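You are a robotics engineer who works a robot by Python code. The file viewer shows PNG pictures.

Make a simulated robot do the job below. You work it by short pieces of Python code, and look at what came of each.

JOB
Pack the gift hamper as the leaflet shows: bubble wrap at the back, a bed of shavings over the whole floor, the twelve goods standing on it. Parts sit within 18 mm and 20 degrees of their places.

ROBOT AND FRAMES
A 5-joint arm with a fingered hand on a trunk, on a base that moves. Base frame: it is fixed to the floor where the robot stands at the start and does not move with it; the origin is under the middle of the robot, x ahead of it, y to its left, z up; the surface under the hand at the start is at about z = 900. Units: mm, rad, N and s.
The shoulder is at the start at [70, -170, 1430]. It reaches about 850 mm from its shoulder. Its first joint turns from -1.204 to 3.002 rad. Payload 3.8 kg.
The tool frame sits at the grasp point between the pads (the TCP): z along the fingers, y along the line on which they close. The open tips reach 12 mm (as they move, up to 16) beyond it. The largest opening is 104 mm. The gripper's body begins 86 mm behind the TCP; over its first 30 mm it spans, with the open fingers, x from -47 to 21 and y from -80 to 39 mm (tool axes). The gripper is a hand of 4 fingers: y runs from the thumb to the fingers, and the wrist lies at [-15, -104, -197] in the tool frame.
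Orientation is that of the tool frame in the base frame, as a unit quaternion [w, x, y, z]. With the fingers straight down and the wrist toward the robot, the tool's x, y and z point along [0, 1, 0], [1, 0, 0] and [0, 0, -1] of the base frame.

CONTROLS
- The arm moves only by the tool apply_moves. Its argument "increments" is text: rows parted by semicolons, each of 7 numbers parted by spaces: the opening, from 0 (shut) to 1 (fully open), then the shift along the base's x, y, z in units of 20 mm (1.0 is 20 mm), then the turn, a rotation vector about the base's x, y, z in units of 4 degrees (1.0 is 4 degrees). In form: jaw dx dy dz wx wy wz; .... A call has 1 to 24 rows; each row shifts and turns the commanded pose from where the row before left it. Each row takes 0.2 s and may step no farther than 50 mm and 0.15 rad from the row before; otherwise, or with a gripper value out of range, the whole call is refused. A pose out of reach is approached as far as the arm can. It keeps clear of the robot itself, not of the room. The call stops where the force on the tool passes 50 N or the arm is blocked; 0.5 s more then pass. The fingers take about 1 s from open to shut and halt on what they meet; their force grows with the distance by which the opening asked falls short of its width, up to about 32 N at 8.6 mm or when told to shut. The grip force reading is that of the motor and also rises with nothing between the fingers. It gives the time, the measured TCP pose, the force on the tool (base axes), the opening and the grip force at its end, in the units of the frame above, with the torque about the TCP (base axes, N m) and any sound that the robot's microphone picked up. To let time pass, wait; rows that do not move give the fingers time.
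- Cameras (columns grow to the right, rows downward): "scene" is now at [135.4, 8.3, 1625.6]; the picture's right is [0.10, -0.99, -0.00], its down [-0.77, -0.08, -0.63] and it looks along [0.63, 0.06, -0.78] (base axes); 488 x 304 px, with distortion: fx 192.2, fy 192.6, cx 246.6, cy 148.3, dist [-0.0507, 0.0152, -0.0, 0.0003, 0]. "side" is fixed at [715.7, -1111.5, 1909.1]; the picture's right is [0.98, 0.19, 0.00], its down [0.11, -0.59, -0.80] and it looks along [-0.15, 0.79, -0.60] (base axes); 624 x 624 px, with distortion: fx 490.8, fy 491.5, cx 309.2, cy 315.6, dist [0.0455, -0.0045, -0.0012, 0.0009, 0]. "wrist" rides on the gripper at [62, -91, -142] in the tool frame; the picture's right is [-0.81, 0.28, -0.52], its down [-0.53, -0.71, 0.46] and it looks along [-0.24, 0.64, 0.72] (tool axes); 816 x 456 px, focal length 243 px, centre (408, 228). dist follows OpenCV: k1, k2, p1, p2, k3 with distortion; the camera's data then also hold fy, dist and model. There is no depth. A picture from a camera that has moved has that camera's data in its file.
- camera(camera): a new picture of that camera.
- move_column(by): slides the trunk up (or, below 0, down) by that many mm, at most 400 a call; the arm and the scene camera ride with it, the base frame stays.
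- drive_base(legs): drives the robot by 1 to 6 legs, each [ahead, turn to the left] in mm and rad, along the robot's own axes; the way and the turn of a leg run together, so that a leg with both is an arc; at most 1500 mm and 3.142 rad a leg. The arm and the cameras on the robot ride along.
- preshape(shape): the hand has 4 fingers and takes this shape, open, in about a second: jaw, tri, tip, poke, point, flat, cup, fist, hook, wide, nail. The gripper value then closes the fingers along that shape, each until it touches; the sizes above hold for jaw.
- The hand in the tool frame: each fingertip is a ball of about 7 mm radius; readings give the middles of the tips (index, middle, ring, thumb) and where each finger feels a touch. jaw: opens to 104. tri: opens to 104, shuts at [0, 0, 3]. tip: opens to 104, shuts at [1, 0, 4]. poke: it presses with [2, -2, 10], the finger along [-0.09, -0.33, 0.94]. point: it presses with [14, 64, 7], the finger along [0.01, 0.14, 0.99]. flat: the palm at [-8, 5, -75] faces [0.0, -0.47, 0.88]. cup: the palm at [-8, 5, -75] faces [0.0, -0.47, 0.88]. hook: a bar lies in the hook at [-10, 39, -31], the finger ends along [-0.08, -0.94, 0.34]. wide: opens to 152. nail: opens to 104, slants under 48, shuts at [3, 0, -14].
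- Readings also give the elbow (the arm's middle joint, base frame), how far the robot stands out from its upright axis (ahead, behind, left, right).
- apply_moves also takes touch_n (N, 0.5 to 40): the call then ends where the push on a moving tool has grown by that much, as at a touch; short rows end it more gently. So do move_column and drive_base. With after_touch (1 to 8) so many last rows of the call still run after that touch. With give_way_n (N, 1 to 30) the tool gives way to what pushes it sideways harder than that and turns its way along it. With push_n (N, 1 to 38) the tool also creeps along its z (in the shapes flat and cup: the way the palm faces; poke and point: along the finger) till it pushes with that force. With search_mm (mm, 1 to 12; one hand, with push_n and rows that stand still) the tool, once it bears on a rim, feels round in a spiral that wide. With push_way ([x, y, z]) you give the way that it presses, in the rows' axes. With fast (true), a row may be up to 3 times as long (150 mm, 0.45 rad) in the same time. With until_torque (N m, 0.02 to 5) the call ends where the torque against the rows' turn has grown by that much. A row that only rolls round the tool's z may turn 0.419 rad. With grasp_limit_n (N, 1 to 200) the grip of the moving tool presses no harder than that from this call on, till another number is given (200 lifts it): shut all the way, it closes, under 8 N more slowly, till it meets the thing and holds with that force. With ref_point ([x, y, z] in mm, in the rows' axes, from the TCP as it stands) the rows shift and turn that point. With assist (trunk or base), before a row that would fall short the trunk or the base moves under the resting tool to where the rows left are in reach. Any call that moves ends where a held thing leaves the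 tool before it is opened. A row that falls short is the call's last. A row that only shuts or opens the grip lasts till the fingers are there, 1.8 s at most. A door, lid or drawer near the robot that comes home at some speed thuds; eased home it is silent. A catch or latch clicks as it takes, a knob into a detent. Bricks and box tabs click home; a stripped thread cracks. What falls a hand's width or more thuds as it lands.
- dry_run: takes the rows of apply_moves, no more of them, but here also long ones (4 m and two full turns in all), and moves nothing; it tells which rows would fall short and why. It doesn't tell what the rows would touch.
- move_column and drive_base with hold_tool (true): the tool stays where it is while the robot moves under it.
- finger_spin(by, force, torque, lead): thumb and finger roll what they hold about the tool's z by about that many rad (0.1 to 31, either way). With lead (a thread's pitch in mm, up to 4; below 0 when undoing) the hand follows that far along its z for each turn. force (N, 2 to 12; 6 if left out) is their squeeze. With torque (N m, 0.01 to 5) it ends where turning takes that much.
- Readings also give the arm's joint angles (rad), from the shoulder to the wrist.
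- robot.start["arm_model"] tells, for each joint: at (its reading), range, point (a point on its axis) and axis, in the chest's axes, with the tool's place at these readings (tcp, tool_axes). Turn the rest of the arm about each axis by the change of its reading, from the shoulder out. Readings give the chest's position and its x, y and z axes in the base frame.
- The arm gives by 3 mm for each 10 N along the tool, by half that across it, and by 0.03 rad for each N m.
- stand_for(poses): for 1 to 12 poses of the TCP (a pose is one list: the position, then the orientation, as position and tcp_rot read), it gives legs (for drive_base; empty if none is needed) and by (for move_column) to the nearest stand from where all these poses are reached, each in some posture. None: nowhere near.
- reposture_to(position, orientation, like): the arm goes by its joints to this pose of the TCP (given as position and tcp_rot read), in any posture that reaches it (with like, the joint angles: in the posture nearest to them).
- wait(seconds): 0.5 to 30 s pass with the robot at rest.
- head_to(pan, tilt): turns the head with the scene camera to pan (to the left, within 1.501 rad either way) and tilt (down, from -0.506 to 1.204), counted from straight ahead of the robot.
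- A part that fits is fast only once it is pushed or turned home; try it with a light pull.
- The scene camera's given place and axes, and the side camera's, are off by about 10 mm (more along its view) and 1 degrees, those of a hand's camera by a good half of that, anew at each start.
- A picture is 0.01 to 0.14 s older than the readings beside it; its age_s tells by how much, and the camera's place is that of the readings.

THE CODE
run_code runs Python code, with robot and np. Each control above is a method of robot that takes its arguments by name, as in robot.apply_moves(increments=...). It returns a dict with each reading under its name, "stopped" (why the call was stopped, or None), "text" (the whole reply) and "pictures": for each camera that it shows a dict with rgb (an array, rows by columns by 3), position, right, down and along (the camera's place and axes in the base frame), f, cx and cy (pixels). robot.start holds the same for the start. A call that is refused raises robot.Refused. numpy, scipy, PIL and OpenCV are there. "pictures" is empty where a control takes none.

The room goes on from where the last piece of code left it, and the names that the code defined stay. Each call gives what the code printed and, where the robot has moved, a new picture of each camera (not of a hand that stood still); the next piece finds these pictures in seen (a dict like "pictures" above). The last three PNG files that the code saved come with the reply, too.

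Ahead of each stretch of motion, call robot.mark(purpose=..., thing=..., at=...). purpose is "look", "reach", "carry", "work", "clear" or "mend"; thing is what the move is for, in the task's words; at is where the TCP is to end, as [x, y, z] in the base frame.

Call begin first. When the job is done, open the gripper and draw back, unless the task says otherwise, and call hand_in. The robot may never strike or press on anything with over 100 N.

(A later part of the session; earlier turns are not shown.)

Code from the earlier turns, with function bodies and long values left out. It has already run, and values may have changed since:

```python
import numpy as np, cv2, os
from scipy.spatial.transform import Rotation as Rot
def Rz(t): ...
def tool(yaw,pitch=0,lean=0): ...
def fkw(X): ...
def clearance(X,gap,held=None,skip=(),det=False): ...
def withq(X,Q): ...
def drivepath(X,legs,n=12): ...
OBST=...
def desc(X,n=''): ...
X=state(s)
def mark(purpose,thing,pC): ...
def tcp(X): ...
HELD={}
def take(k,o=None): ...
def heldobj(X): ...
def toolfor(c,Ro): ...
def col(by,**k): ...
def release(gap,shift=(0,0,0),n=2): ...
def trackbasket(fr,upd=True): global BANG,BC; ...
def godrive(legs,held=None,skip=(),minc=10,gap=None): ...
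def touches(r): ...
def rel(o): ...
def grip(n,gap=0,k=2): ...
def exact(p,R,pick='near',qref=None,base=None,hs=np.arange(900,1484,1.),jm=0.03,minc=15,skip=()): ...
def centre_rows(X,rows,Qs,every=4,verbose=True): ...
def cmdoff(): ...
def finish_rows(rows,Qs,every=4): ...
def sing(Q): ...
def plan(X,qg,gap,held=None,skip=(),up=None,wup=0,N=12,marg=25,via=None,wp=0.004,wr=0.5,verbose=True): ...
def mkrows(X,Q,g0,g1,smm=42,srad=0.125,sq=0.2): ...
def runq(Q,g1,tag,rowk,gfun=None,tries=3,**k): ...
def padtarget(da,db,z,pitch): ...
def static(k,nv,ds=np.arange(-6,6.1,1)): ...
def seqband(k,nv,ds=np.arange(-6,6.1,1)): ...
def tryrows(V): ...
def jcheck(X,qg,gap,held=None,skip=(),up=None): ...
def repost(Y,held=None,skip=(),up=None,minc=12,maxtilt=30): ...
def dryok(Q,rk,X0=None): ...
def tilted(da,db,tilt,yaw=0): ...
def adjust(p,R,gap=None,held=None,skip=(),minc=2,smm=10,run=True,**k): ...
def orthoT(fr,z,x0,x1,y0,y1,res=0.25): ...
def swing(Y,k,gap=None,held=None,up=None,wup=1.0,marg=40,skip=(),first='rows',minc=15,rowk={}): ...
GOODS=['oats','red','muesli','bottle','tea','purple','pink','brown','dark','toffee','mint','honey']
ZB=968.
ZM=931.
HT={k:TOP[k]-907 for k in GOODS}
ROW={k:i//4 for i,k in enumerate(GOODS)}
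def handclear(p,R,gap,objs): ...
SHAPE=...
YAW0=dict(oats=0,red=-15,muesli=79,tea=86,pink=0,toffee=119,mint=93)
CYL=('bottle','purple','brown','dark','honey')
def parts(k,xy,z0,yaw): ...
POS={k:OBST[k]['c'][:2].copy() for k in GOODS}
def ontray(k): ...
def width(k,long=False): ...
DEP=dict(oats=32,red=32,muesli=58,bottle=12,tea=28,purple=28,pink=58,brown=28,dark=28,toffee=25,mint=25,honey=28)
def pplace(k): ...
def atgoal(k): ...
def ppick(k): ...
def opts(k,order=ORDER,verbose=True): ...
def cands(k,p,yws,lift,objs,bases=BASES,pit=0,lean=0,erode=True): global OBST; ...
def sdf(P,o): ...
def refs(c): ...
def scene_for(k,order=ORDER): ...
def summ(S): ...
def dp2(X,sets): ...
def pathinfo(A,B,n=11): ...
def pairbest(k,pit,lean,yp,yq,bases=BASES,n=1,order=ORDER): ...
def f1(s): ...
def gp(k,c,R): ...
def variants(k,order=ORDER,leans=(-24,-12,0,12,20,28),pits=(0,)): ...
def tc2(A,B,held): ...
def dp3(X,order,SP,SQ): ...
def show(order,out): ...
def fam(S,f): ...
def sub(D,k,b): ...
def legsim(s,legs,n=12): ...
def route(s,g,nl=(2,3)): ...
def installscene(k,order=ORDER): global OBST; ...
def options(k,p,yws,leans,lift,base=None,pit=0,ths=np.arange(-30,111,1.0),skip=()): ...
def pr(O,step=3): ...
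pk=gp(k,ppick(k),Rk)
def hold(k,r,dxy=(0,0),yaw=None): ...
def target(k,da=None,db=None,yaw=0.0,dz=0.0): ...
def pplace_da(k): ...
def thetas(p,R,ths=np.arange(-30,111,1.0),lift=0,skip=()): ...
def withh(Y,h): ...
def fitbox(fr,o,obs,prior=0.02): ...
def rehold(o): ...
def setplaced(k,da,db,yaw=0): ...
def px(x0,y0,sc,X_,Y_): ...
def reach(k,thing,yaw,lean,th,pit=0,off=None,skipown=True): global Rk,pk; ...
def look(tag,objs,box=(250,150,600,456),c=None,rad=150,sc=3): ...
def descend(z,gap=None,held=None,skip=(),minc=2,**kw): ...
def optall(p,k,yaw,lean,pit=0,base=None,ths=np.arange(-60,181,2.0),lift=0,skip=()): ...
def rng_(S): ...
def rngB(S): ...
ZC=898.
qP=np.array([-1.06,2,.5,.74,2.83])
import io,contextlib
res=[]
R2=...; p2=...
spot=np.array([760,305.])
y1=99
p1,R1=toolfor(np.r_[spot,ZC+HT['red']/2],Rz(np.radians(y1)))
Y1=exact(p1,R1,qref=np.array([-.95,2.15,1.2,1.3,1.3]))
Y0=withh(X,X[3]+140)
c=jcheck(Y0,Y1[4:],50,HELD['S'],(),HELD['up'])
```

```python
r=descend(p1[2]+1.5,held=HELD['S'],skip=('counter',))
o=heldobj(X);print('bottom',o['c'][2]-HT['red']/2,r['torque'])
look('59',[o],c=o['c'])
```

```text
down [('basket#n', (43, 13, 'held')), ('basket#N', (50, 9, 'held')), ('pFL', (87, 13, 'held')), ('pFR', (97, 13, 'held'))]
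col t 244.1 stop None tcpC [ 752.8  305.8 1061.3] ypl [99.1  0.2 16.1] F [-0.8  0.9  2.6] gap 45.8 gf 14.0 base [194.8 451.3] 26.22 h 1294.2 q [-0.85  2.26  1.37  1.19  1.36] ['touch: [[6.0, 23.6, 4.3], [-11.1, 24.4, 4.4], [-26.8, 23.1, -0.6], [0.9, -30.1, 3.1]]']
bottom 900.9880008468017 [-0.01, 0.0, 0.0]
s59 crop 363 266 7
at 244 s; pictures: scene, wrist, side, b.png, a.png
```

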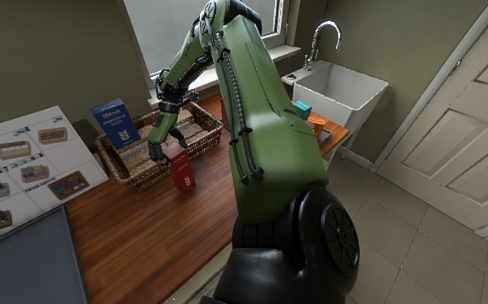

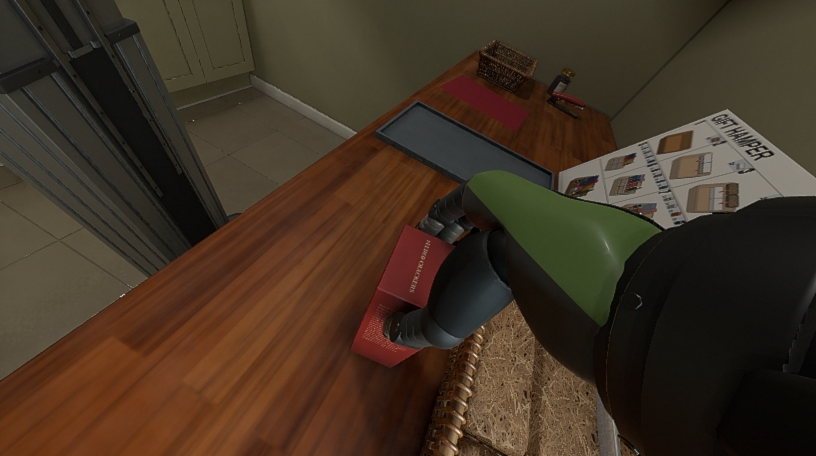

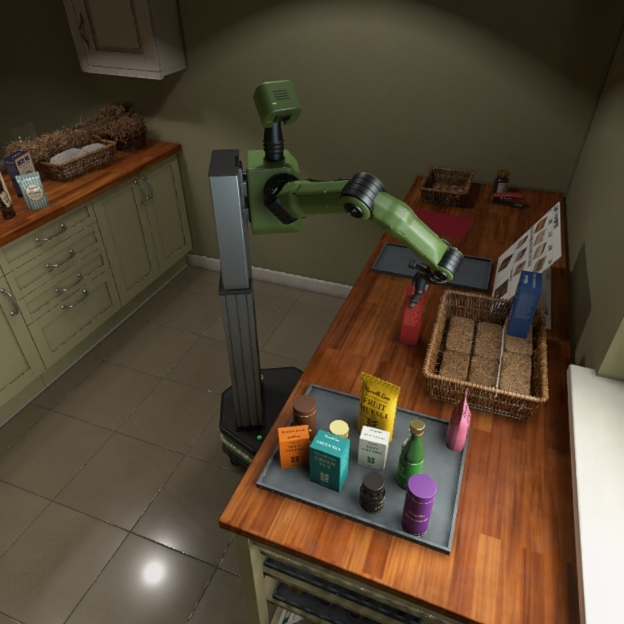

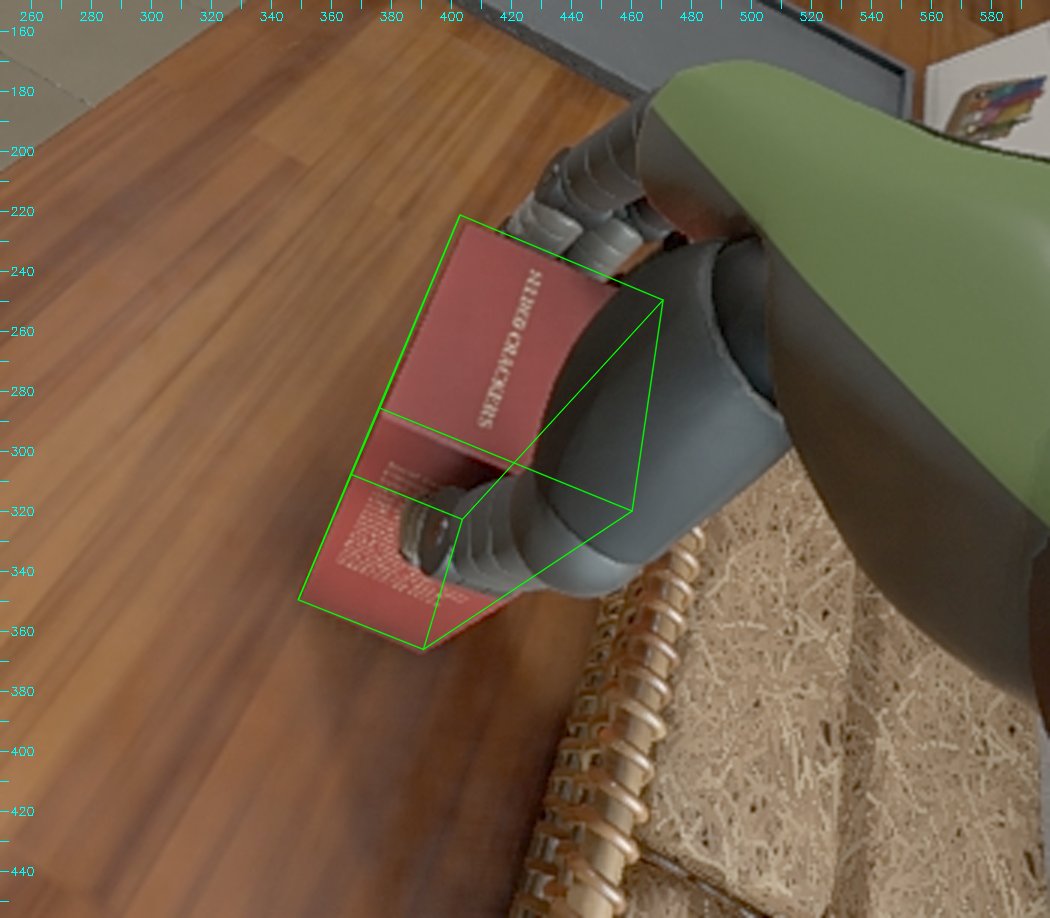

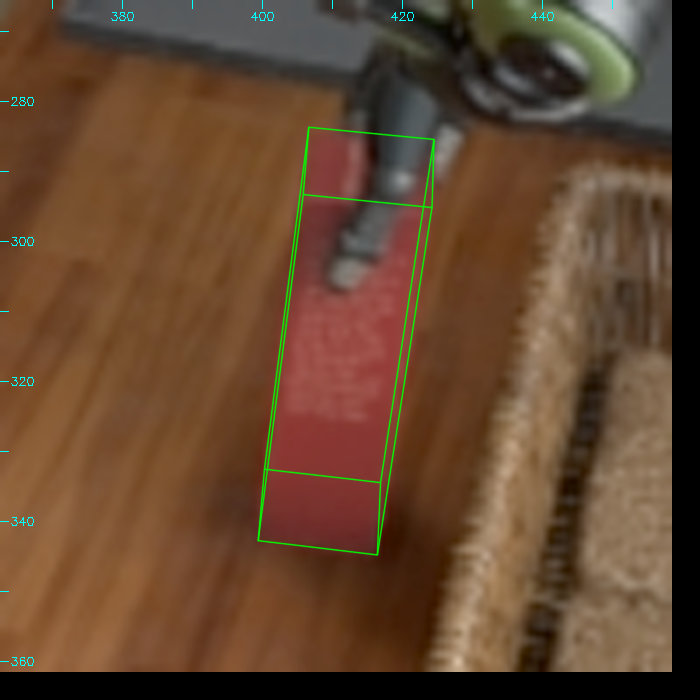

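```python
o=heldobj(X);POS['red']=o['c'][:2]+np.array([0.3,-0.5]);YAW0['red']=9.1;Z0={k:907. for k in GOODS};Z0['red']=901.5
def ontray(k): return parts(k,POS[k],Z0[k],YAW0.get(k,0))
def ppick(k): return np.r_[POS[k],Z0[k]+HT[k]-DEP[k]]
def hold(k,r,dxy=(0,0),yaw=None):
    T=touches(r);tf=[t for t in T[:3] if t is not None];p,R,_=fkw(X);p=p[0];R=R[0]
    yf=np.mean([t[1] for t in tf[:2]]);yt=T[3][1];print('width',round(yf-yt,1),'mid',round((yf+yt)/2,1))
    c=np.r_[POS[k]+dxy,Z0[k]+HT[k]/2];l=R.T@(c-p);print('model offset along the closing line',l[1].round(1));c[:2]+=R[:2,1]*((yf+yt)/2-l[1])
    for j in (k,k+'#t'): OBST.pop(j,None)
    take(k,dict(k='c' if k in CYL else 'b',c=c,h=np.array([*SHAPE[k],HT[k]/2]),R=Rz(np.radians(YAW0.get(k,0) if yaw is None else yaw))))
HELD.clear();OBST.update(ontray('red'))
R2=tool(9.1,0,16);p2=gp('red',ppick('red'),R2);S2=thetas(p2,R2,lift=120,skip=('red',));print([(int(np.degrees(s[2]).round()),int(s[3])) for s in S2])
mark('clear','red crackers box',tcp(X)+[0,0,110])
r=release(76)
r=col(110)
r=reach('red','red crackers box',9.1,16,15)
print(pk);look('60',[OBST['red']])
```

```text
[(11, 1269), (12, 1286), (13, 1301), (14, 1315), (15, 1327), (16, 1339), (17, 1349), (18, 1359)]
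open t 245.4 stop None tcpC [ 754.   305.2 1059.2] ypl [99.   0.  16.3] F [-0.7  0.1 -0.2] gap 76.4 gf 0.1 base [195.9 450.8] 26.22 h 1292.6 q [-0.85  2.26  1.37  1.19  1.36] ['mean force: [0.09, 0.29, 0.68]', "joints allow a turn about the tool's z of: [0.0, 0.0]"]
col t 247.3 stop None tcpC [ 754.2  306.1 1169.4] ypl [99.   0.2 16.3] F [-0.8  0.4 -0.4] gap 75.3 gf 0.1 base [195.6 452. ] 26.22 h 1402.5 q [-0.85  2.26  1.36  1.19  1.36] []
 drive [[0.0, -0.2]] a max 196.0 [('red', (64, 3, 'hand10')), ('basket#n', (158, 0, 'hand10')), ('basket#N', (167, 0, 'hand10'))]
drive t 248.8 stop None tcpC [ 717.   203.8 1169.9] ypl [88.3  0.3 16.3] F [-0.2 -1.   0.6] gap 75.3 gf 0.1 base [195.4 449.8] 15.58 h 1402.8 q [-0.85  2.26  1.37  1.19  1.36] []
pick base [195. 450.] 15.6 h 1334.0 q [-0.75  2.31  2.06 -0.28  2.58] tcp [ 757.7  310.6 1063.5] ypl [ 9.1 -0.  16. ] elbow [ 547.  112. 1482.]
 joint line: len 131.0 dev 20.0 sink 10.0 tilt None [('red', (14, 31, 'hand5')), ('basket#n', (103, 34, 'hand10')), ('basket#N', (111, 35, 'hand10')), ('basket#l', (182, 39, 'hand1'))]
repost t 251.9 stop None tcpC [ 757.9  310.6 1132.1] ypl [ 9.2  0.2 15.9] F [-0.5 -0.5  0.2] gap 75.4 gf 0.0 base [196.2 451.2] 15.58 h 1403.3 q [-0.75  2.3   2.06 -0.28  2.57] []
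   off by [ 0.2  0.  -0.5] [ 0.   -0.01  0.   -0.   -0.01]
[ 757.834  310.689 1063.494]
at 252 s; pictures: scene, wrist, side, b.png
```

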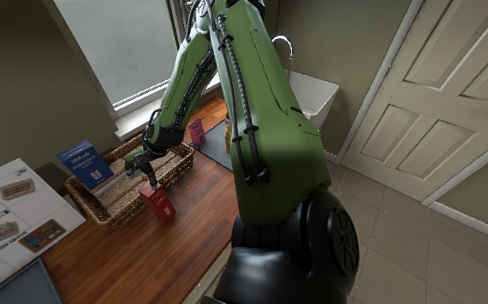

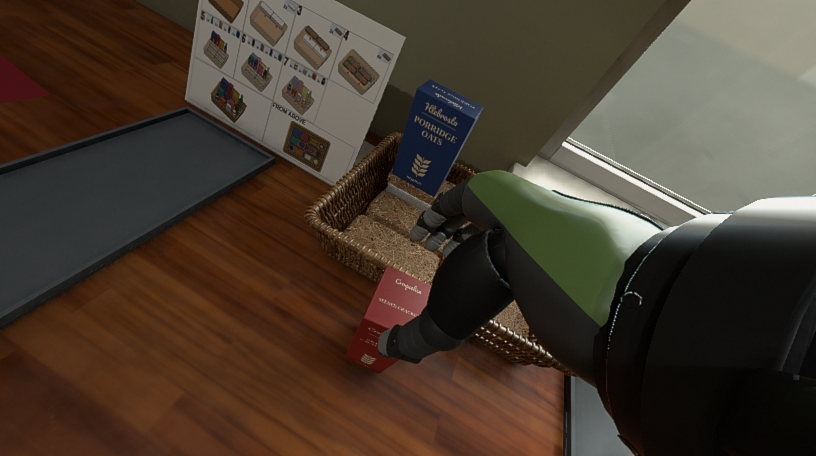

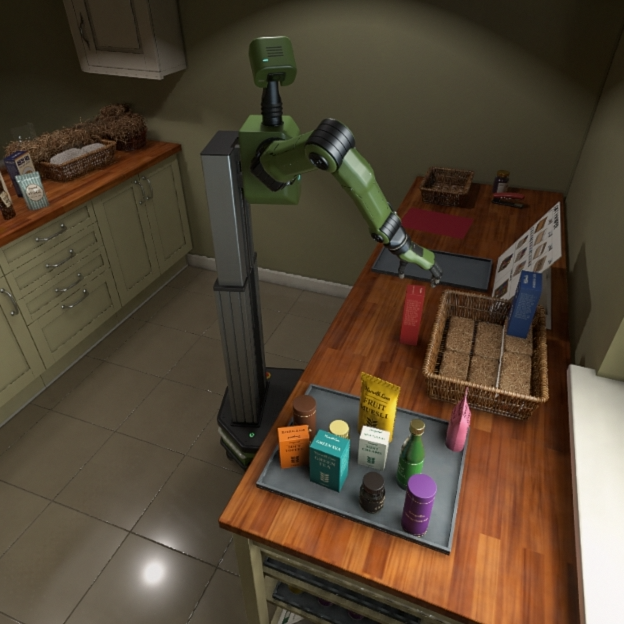

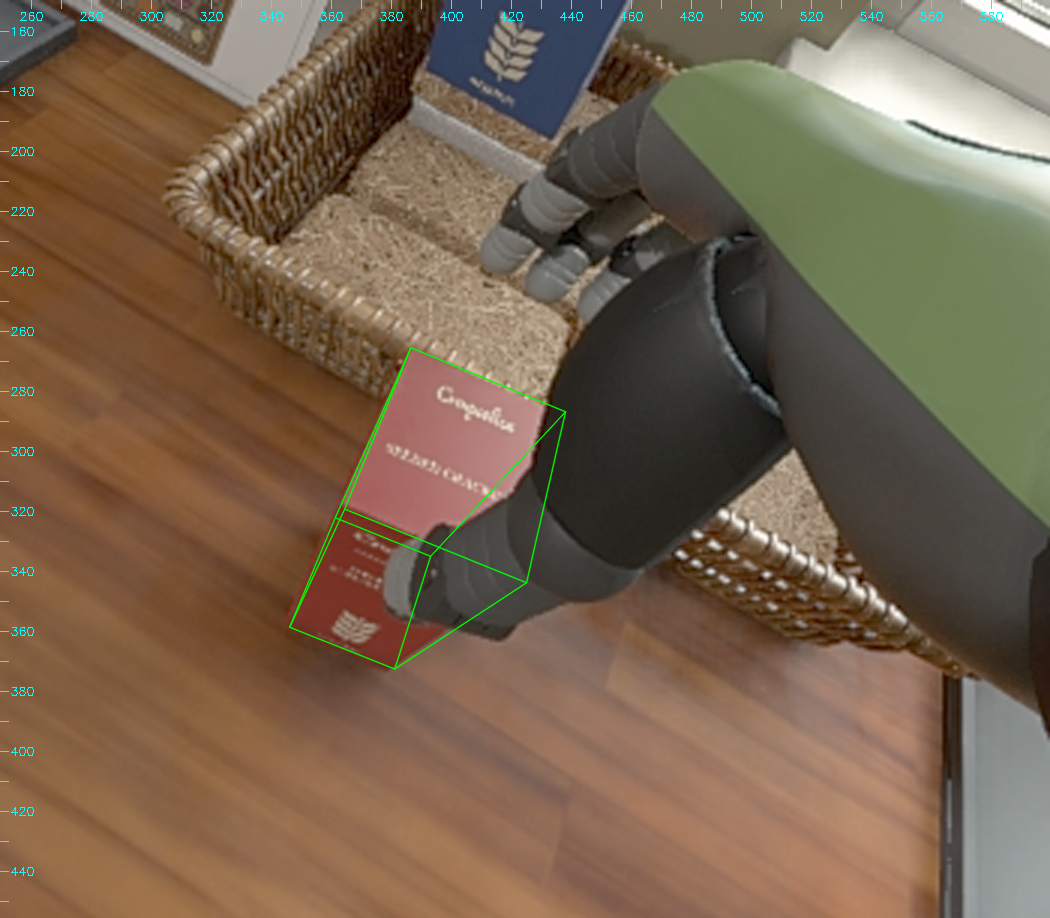

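```python
r=descend(pk[2]-0.5)
if not r['stopped'] and np.linalg.norm(r['force'])<2.5:
    r=grip(12)
    hold('red',r)
    pp,Rp=target('red',db=34);S=thetas(pp,Rp,lift=60)
    for s in S[1:12:2]:
        Y=withh(X,X[3]+125);DP=drivepath(Y,[[0,s[2]-X[2]]]);print(np.degrees(s[2]).round(),s[3].round(),s[4:].round(2),clearance(DP,50,HELD['S'],(),True)[:2]);jcheck(DP[-1],s[4:],50,HELD['S'],(),HELD['up'])
look('61',[heldobj(X)])
```

```text
down [('red', (10, 13, 'hand17')), ('basket#n', (47, 13, 'hand10')), ('basket#N', (56, 13, 'hand10')), ('pFL', (134, 13, 'hand10'))]
col t 253.3 stop None tcpC [ 758.5  312.2 1064.2] ypl [ 9.1  0.1 15.8] F [0.  0.4 0.3] gap 75.4 gf 0.1 base [196.1 453. ] 15.58 h 1336.0 q [-0.75  2.31  2.05 -0.28  2.58] []
grip t 255.1 stop None tcpC [ 757.9  310.7 1064.4] ypl [ 9.1  0.1 15.8] F [ 0.6 -0.8  0.2] gap 48.3 gf 12.3 base [196.  451.7] 15.58 h 1337.0 q [-0.75  2.31  2.05 -0.28  2.58] ['mean force: [0.1, 0.13, 0.23]', 'touch: [[6.0, 27.4, 3.9], [-10.4, 25.9, 3.5], [-27.3, 24.8, 0.3], [0.0, -28.2, 1.9]]', "joints allow a turn about the tool's z of: [0.0, 0.0]"]
width 54.8 mid -0.8
model offset along the closing line 0.0
held red [-25.3  -0.8  64. ] 24
44.0 1292.0 [-1.07  2.1   0.49  0.78  2.88] [('basket#n', (39, 7, 'held')), ('basket#l', (40, 7, 'held'))]
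 joint line: len 475.0 dev 77.0 sink 2.0 tilt 1.4 [('oats', (-36, 40, 'held')), ('basket#l', (34, 21, 'held')), ('basket#L', (43, 21, 'held')), ('basket#n', (59, 12, 'held'))]
46.0 1314.0 [-1.07  2.04  0.52  0.73  2.86] [('basket#n', (39, 6, 'held')), ('basket#l', (40, 7, 'held'))]
 joint line: len 488.0 dev 80.0 sink 4.0 tilt 1.6 [('oats', (-42, 43, 'held')), ('basket#l', (32, 24, 'held')), ('basket#L', (40, 25, 'held')), ('leaflet', (59, 30, 'held'))]
48.0 1330.0 [-1.07  1.99  0.53  0.71  2.83] [('basket#n', (39, 6, 'held')), ('basket#l', (40, 6, 'held'))]
 joint line: len 505.0 dev 84.0 sink 6.0 tilt 1.8 [('oats', (-43, 43, 'held')), ('basket#l', (29, 27, 'held')), ('basket#L', (37, 28, 'held')), ('leaflet', (49, 31, 'held'))]
50.0 1344.0 [-1.07  1.94  0.53  0.69  2.81] [('basket#n', (39, 5, 'held')), ('basket#l', (40, 6, 'held'))]
 joint line: len 525.0 dev 89.0 sink 7.0 tilt 2.1 [('oats', (-44, 43, 'held')), ('basket#l', (26, 29, 'held')), ('basket#L', (34, 30, 'held')), ('leaflet', (40, 32, 'held'))]
52.0 1355.0 [-1.07  1.89  0.53  0.69  2.79] [('basket#n', (39, 5, 'held')), ('basket#l', (40, 6, 'held'))]
 joint line: len 547.0 dev 95.0 sink 9.0 tilt 2.3 [('oats', (-47, 44, 'held')), ('basket#l', (22, 31, 'held')), ('basket#L', (30, 32, 'held')), ('leaflet', (32, 33, 'held'))]
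54.0 1364.0 [-1.07  1.84  0.51  0.69  2.77] [('basket#n', (39, 5, 'held')), ('basket#l', (40, 5, 'held'))]
 joint line: len 570.0 dev 102.0 sink 11.0 tilt 2.6 [('oats', (-47, 43, 'held')), ('basket#l', (19, 32, 'held')), ('leaflet', (24, 33, 'held')), ('basket#L', (27, 33, 'held'))]
at 255 s; pictures: scene, wrist, side, b.png
```

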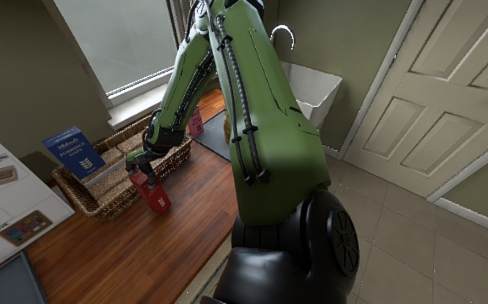

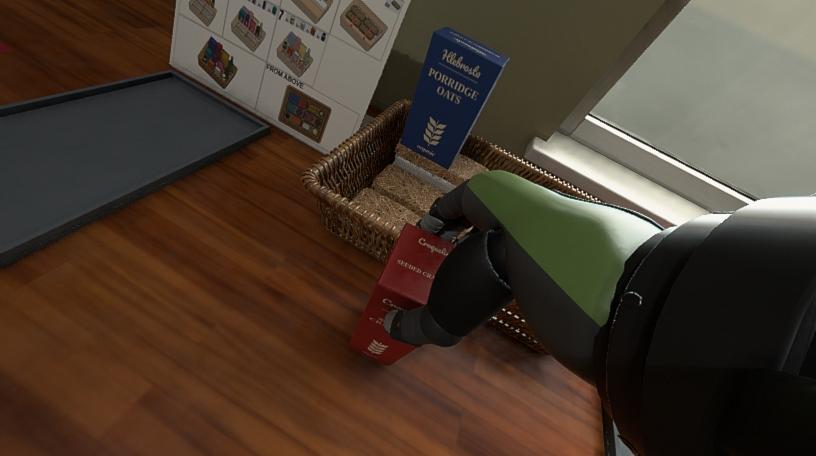

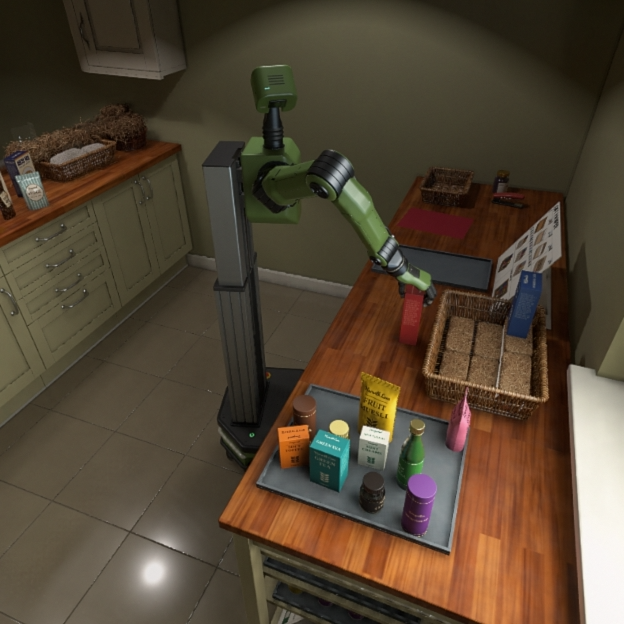

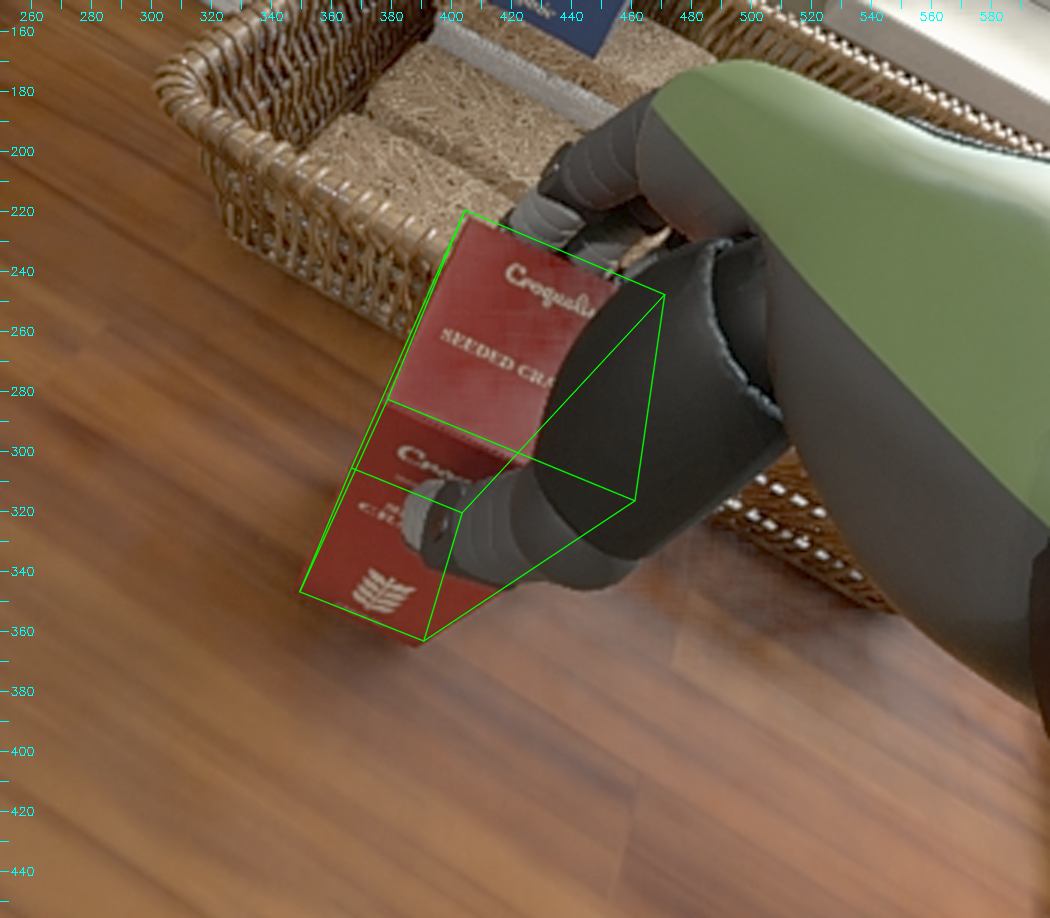

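```python
def quiet(f,*a,**k):
    with contextlib.redirect_stdout(io.StringIO()): return f(*a,**k)
def viaplan(X0,Y,gap,held=None,up=None,skip=(),marg=35):
    Q=plan(X0,Y[4:],gap,held,skip,up,1.0 if up is not None else 0,marg=marg,verbose=False);best=None
    for k in range(2,len(Q)-1):
        a=quiet(jcheck,X0,Q[k],gap,held,skip,up);b=quiet(jcheck,withq(X0,Q[k])[0],Y[4:],gap,held,skip,up)
        if max(a[1],b[1])<185 and max(a[2],b[2])<42:
            sc=min(a[0],b[0])+0.02*(min(a[0],40)+min(b[0],40))+0.01*k
            if best is None or sc>best[0]: best=(sc,k,a,b,withq(X0,Q[k])[0])
    print(' via',best[1:4],tcp(best[4]).round());return best[4]
mark('carry','red crackers box',pp)
r=col(122)
r=godrive([[0,np.radians(46)-X[2]]],held=HELD['S'])
Yp=exact(pp,Rp,qref=qP);desc(Yp,'place')
Yv=viaplan(X,Yp,49,HELD['S'],HELD['up'])
```

```text
col t 257.0 stop None tcpC [ 757.8  310.7 1184.7] ypl [ 9.2  0.  15.9] F [ 0.1  0.2 -1.6] gap 48.0 gf 12.3 base [195.4 451.6] 15.58 h 1456.0 q [-0.75  2.3   2.05 -0.28  2.57] ['touch: [[5.3, 26.8, 3.9], [-11.8, 25.2, 4.0], [-27.6, 24.6, 0.2], [-0.1, -27.7, 2.7]]']
 drive [[0.0, 0.53]] a max 195.0 [('basket#n', (36, 6, 'held')), ('basket#l', (37, 7, 'held')), ('basket#N', (45, 6, 'held'))]
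drive t 259.0 stop None tcpC [ 753.3  610.2 1184.9] ypl [39.2  0.1 15.9] F [-0.4 -0.5 -1.9] gap 47.8 gf 12.1 base [195.6 450.9] 45.55 h 1455.8 q [-0.75  2.31  2.05 -0.28  2.58] ['touch: [[6.1, 26.3, 4.6], [-11.0, 25.8, 3.9], [-27.6, 25.0, 0.1], [-1.3, -28.3, 2.5]]']
place base [196. 451.] 45.5 h 1308.0 q [-1.07  2.06  0.51  0.75  2.86] tcp [1069.   306.3 1131. ] ypl [ 0.7 -0.1 15.8] elbow [ 687.  283. 1358.]
 via (8, (17, np.float64(64.46128621005363), np.float64(3.018898204747302), np.float64(4.0)), (11, np.float64(7.230800177460716), np.float64(0.0), np.float64(4.0))) [ 987.  316. 1211.]
at 259 s; pictures: scene, wrist, side
```

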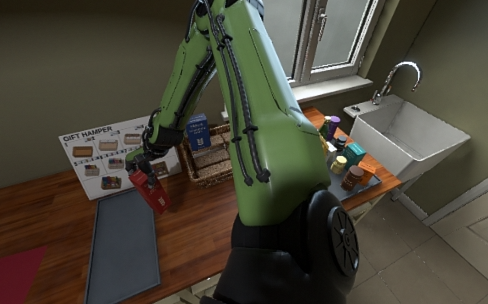

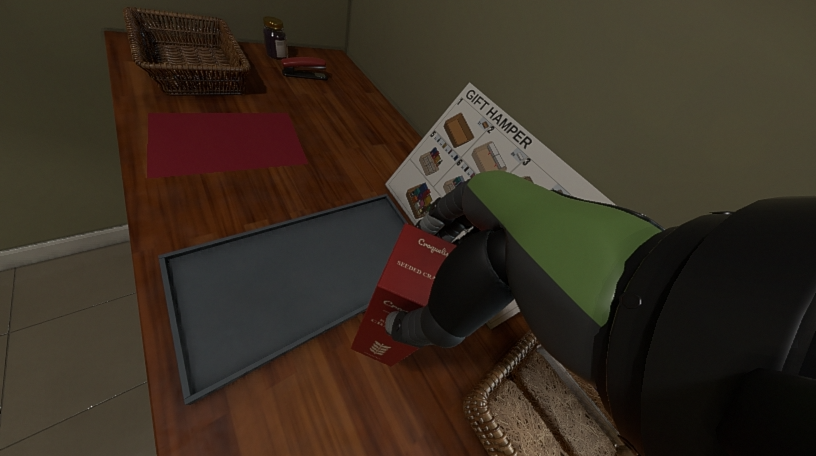

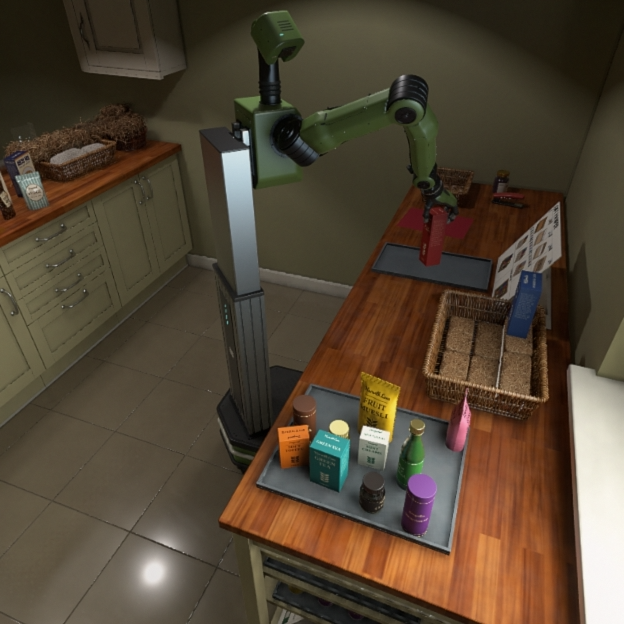

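```python
def edges():
    h=HELD['h'];zs=np.linspace(-h[2],h[2],8)
    if HELD['k']=='b': P=[[i*h[0],j*h[1],z] for i in(-1,1) for j in(-1,1) for z in zs]+[[i*h[0],j*h[1],-h[2]] for i,j in((0,1),(0,-1),(1,0),(-1,0))]
    else: P=[[h[0]*np.cos(t),h[0]*np.sin(t),z] for t in np.arange(10)*np.pi/5 for z in (-h[2],-h[2]/2,0)]
    P=np.array(P)@HELD['R'].T+HELD['c'];HELD['S']=np.vstack([HELD['S'],np.c_[P,np.zeros(len(P))]])
edges()
Yv=viaplan(X,Yp,49,HELD['S'],HELD['up'])
a=jcheck(X,Yv[4:],49,HELD['S'],(),HELD['up']);b=jcheck(Yv,Yp[4:],49,HELD['S'],(),HELD['up'])
if a[0]>=12 and b[0]>=8:
    r=repost(Yv,held=HELD['S'],up=HELD['up'])
    r=repost(exact(pp,Rp,qref=qP),held=HELD['S'],up=HELD['up'],minc=7)
    o=heldobj(X);print(rel(o));look('62',[o,OBST['oats']],box=(200,130,600,456),c=o['c']-[0,0,60],rad=190)
```

```text
via (9, (12, np.float64(73.59754849035097), np.float64(3.844503680086973), np.float64(3.5)), (11, np.float64(4.829324041985661), np.float64(0.0), np.float64(3.5))) [1003.  285. 1219.]
 joint line: len 445.0 dev 74.0 sink 4.0 tilt 3.5 [('oats', (12, 41, 'held')), ('basket#l', (14, 21, 'held')), ('basket#L', (20, 23, 'held')), ('basket#n', (42, 16, 'held'))]
 joint line: len 93.0 dev 5.0 sink 0.0 tilt 3.5 [('oats', (11, 49, 'held')), ('pBR', (88, 0, 'held')), ('pBL', (88, 0, 'held')), ('basket#f', (103, 22, 'held'))]
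 joint line: len 445.0 dev 74.0 sink 4.0 tilt 3.5 [('oats', (12, 41, 'held')), ('basket#l', (14, 21, 'held')), ('basket#L', (20, 23, 'held')), ('basket#n', (42, 16, 'held'))]
repost t 262.1 stop None tcpC [1002.9  285.3 1219.4] ypl [19.  -3.7 16.4] F [-0.5 -0.8 -1.7] gap 47.9 gf 12.0 base [196.8 452.4] 45.5 h 1455.1 q [-0.95  1.9   0.7   0.83  2.45] ['touch: [[5.9, 27.1, 3.4], [-11.5, 25.7, 3.9], [-26.3, 25.1, 0.5], [1.3, -27.7, 3.1]]']
   off by [ 0.4 -0.1  0.1] [ 0.   -0.   -0.    0.01 -0.  ]
 joint line: len 89.0 dev 4.0 sink 0.0 tilt 3.7 [('oats', (11, 49, 'held')), ('pBR', (88, 0, 'held')), ('pBL', (88, 0, 'held')), ('basket#f', (101, 26, 'held'))]
repost t 263.9 stop None tcpC [1068.7  304.9 1274.1] ypl [ 0.6 -0.  15.8] F [-1.  -0.1 -2.2] gap 47.5 gf 11.6 base [196.5 450. ] 45.5 h 1459.1 q [-1.07  2.05  0.54  0.72  2.86] ['touch: [[6.2, 26.0, 3.3], [-10.8, 25.6, 3.8], [-25.7, 25.8, 1.4], [-0.1, -28.7, 3.2]]']
   off by [-0.3 -1.4  0.6] [-0.   -0.    0.01 -0.02 -0.  ]
(array([  82.7,   32.4, 1205.7]), array([-0.1, -0.1,  0.1]))
s62 crop 463 225 5
at 264 s; pictures: scene, wrist, side, b.png, a.png
```

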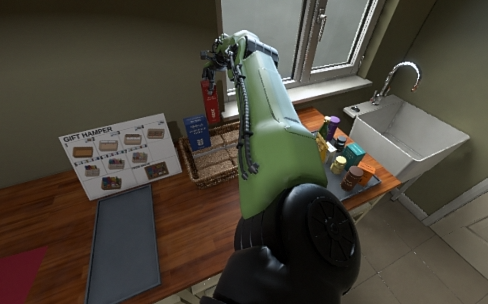

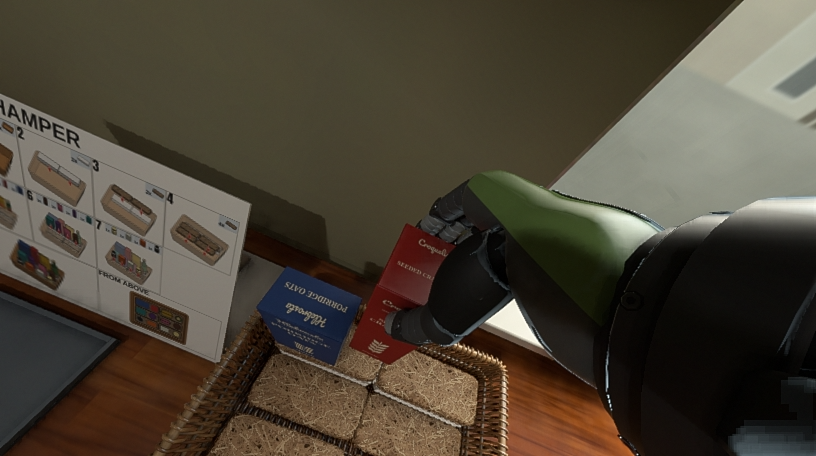

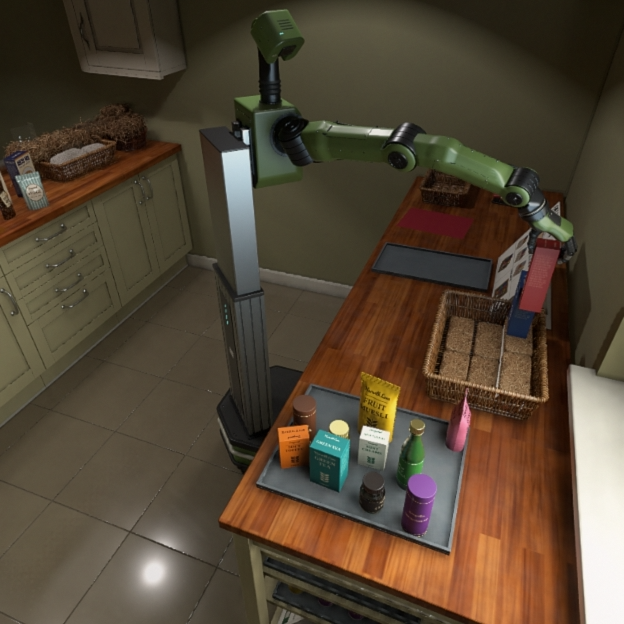

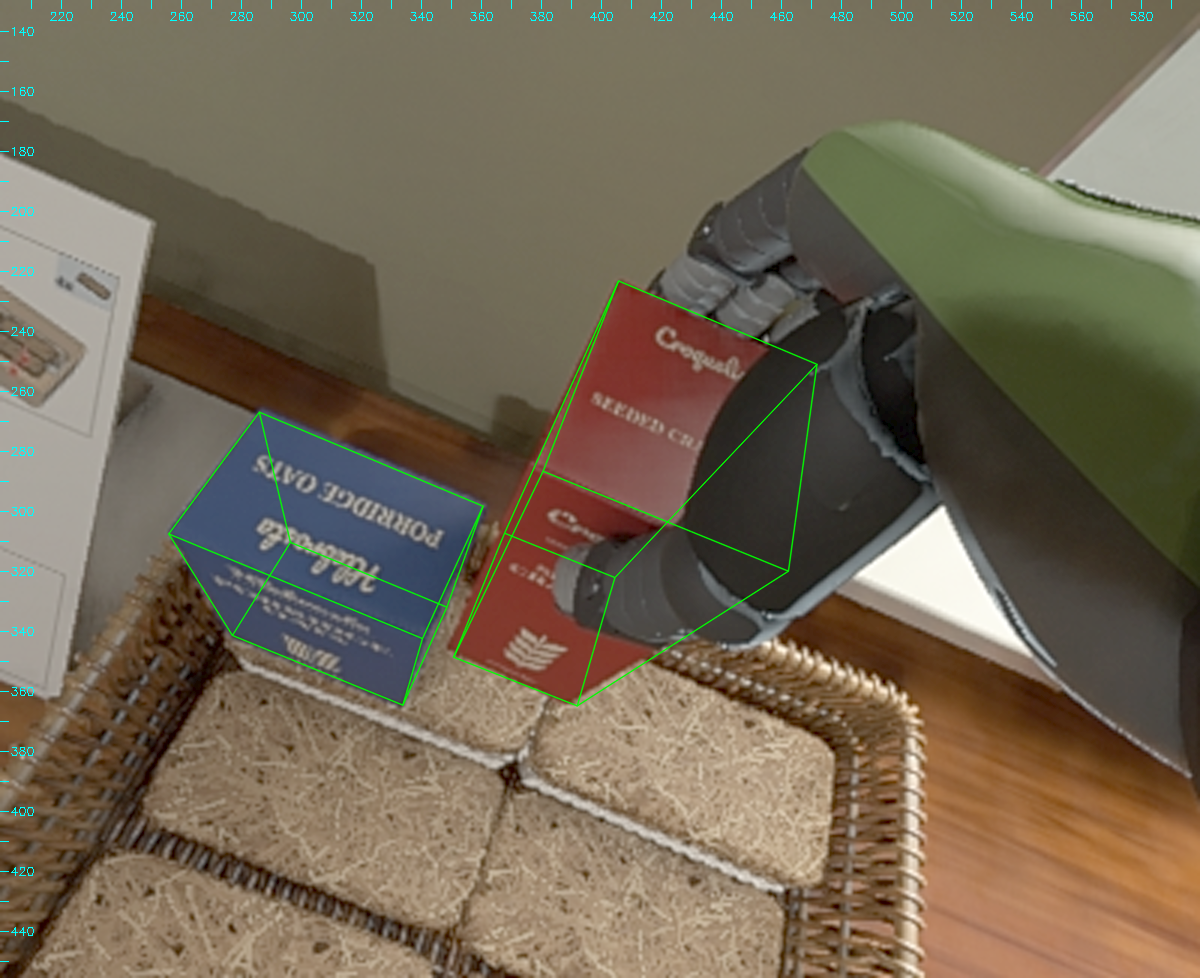

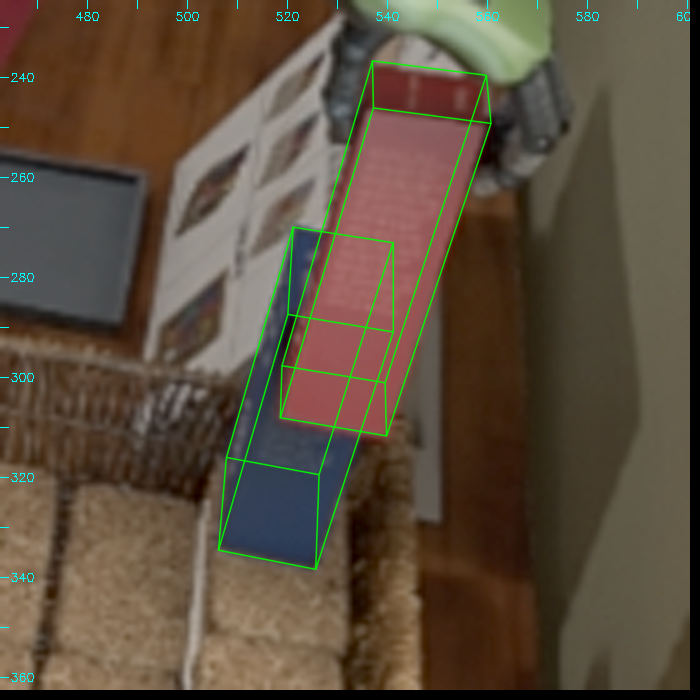

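```python
def setdown(k,extra=0.0,minc=1):
    o=heldobj(X);z0=ZB if ROW[k]==0 else ZM;dz=z0-(o['c'][2]-HT[k]/2)+extra
    r=descend(tcp(X)[2]+dz,held=HELD['S'],skip=('pBL','pBR','pML','pMR','pFL','pFR'),minc=minc)
    o=heldobj(X);print('bottom',(o['c'][2]-HT[k]/2).round(1),rel(o),'Fz',r['force'][2]);return r
r=setdown('red',0.3)
if r['force'][2]>-0.9 and not r['stopped']:
    o=heldobj(X);(da,db,_),_=rel(o)
    mark('clear','red crackers box',tcp(X)+[0,0,62])
    r=release(76);r=col(62);HELD.clear();setplaced('red',da,db+0.5,0)
    look('63',[OBST['red'],OBST['oats']],box=(200,130,600,456),c=OBST['red']['c'],rad=170);trackbasket('s63',upd=False)
```

```text
down [('oats', (13, 13, 'held')), ('bw2', (23, 13, 'held')), ('basket#F', (24, 13, 'held')), ('bw1', (24, 13, 'held'))]
col t 266.1 stop None tcpC [1068.2  306.6 1135.3] ypl [ 0.6  0.3 15.8] F [ 0.6 -0.2  4.8] gap 47.6 gf 11.8 base [194.2 451.9] 45.5 h 1314.3 q [-1.07  2.06  0.52  0.73  2.86] ['touch: [[6.1, 26.4, 3.9], [-11.2, 26.1, 3.7], [-27.1, 24.8, -0.3], [0.0, -27.7, 3.4]]']
bottom 972.4 (array([  82.4,   34.3, 1066.9]), array([-0. , -0.3, -0.1])) Fz 4.8
open t 268.9 stop None tcpC [1068.1  306.3 1135.6] ypl [ 0.6  0.1 15.7] F [-0.1  0.2  0.6] gap 77.5 gf 0.1 base [195.  452.1] 45.5 h 1314.1 q [-1.07  2.06  0.52  0.74  2.86] ['mean force: [-0.01, -0.04, -0.1]', "joints allow a turn about the tool's z of: [0.0, 0.0]"]
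col t 270.2 stop None tcpC [1069.3  304.5 1195.8] ypl [ 0.6  0.1 15.7] F [ 0.7 -0.9 -0.1] gap 77.6 gf 0.0 base [195.9 450.7] 45.5 h 1373.4 q [-1.07  2.06  0.52  0.74  2.86] []
s63 crop 465 259 5
basket s63 [985.8 264.7] 0.62 cost 29.2
at 270 s; pictures: scene, wrist, side, b.png, a.png
```

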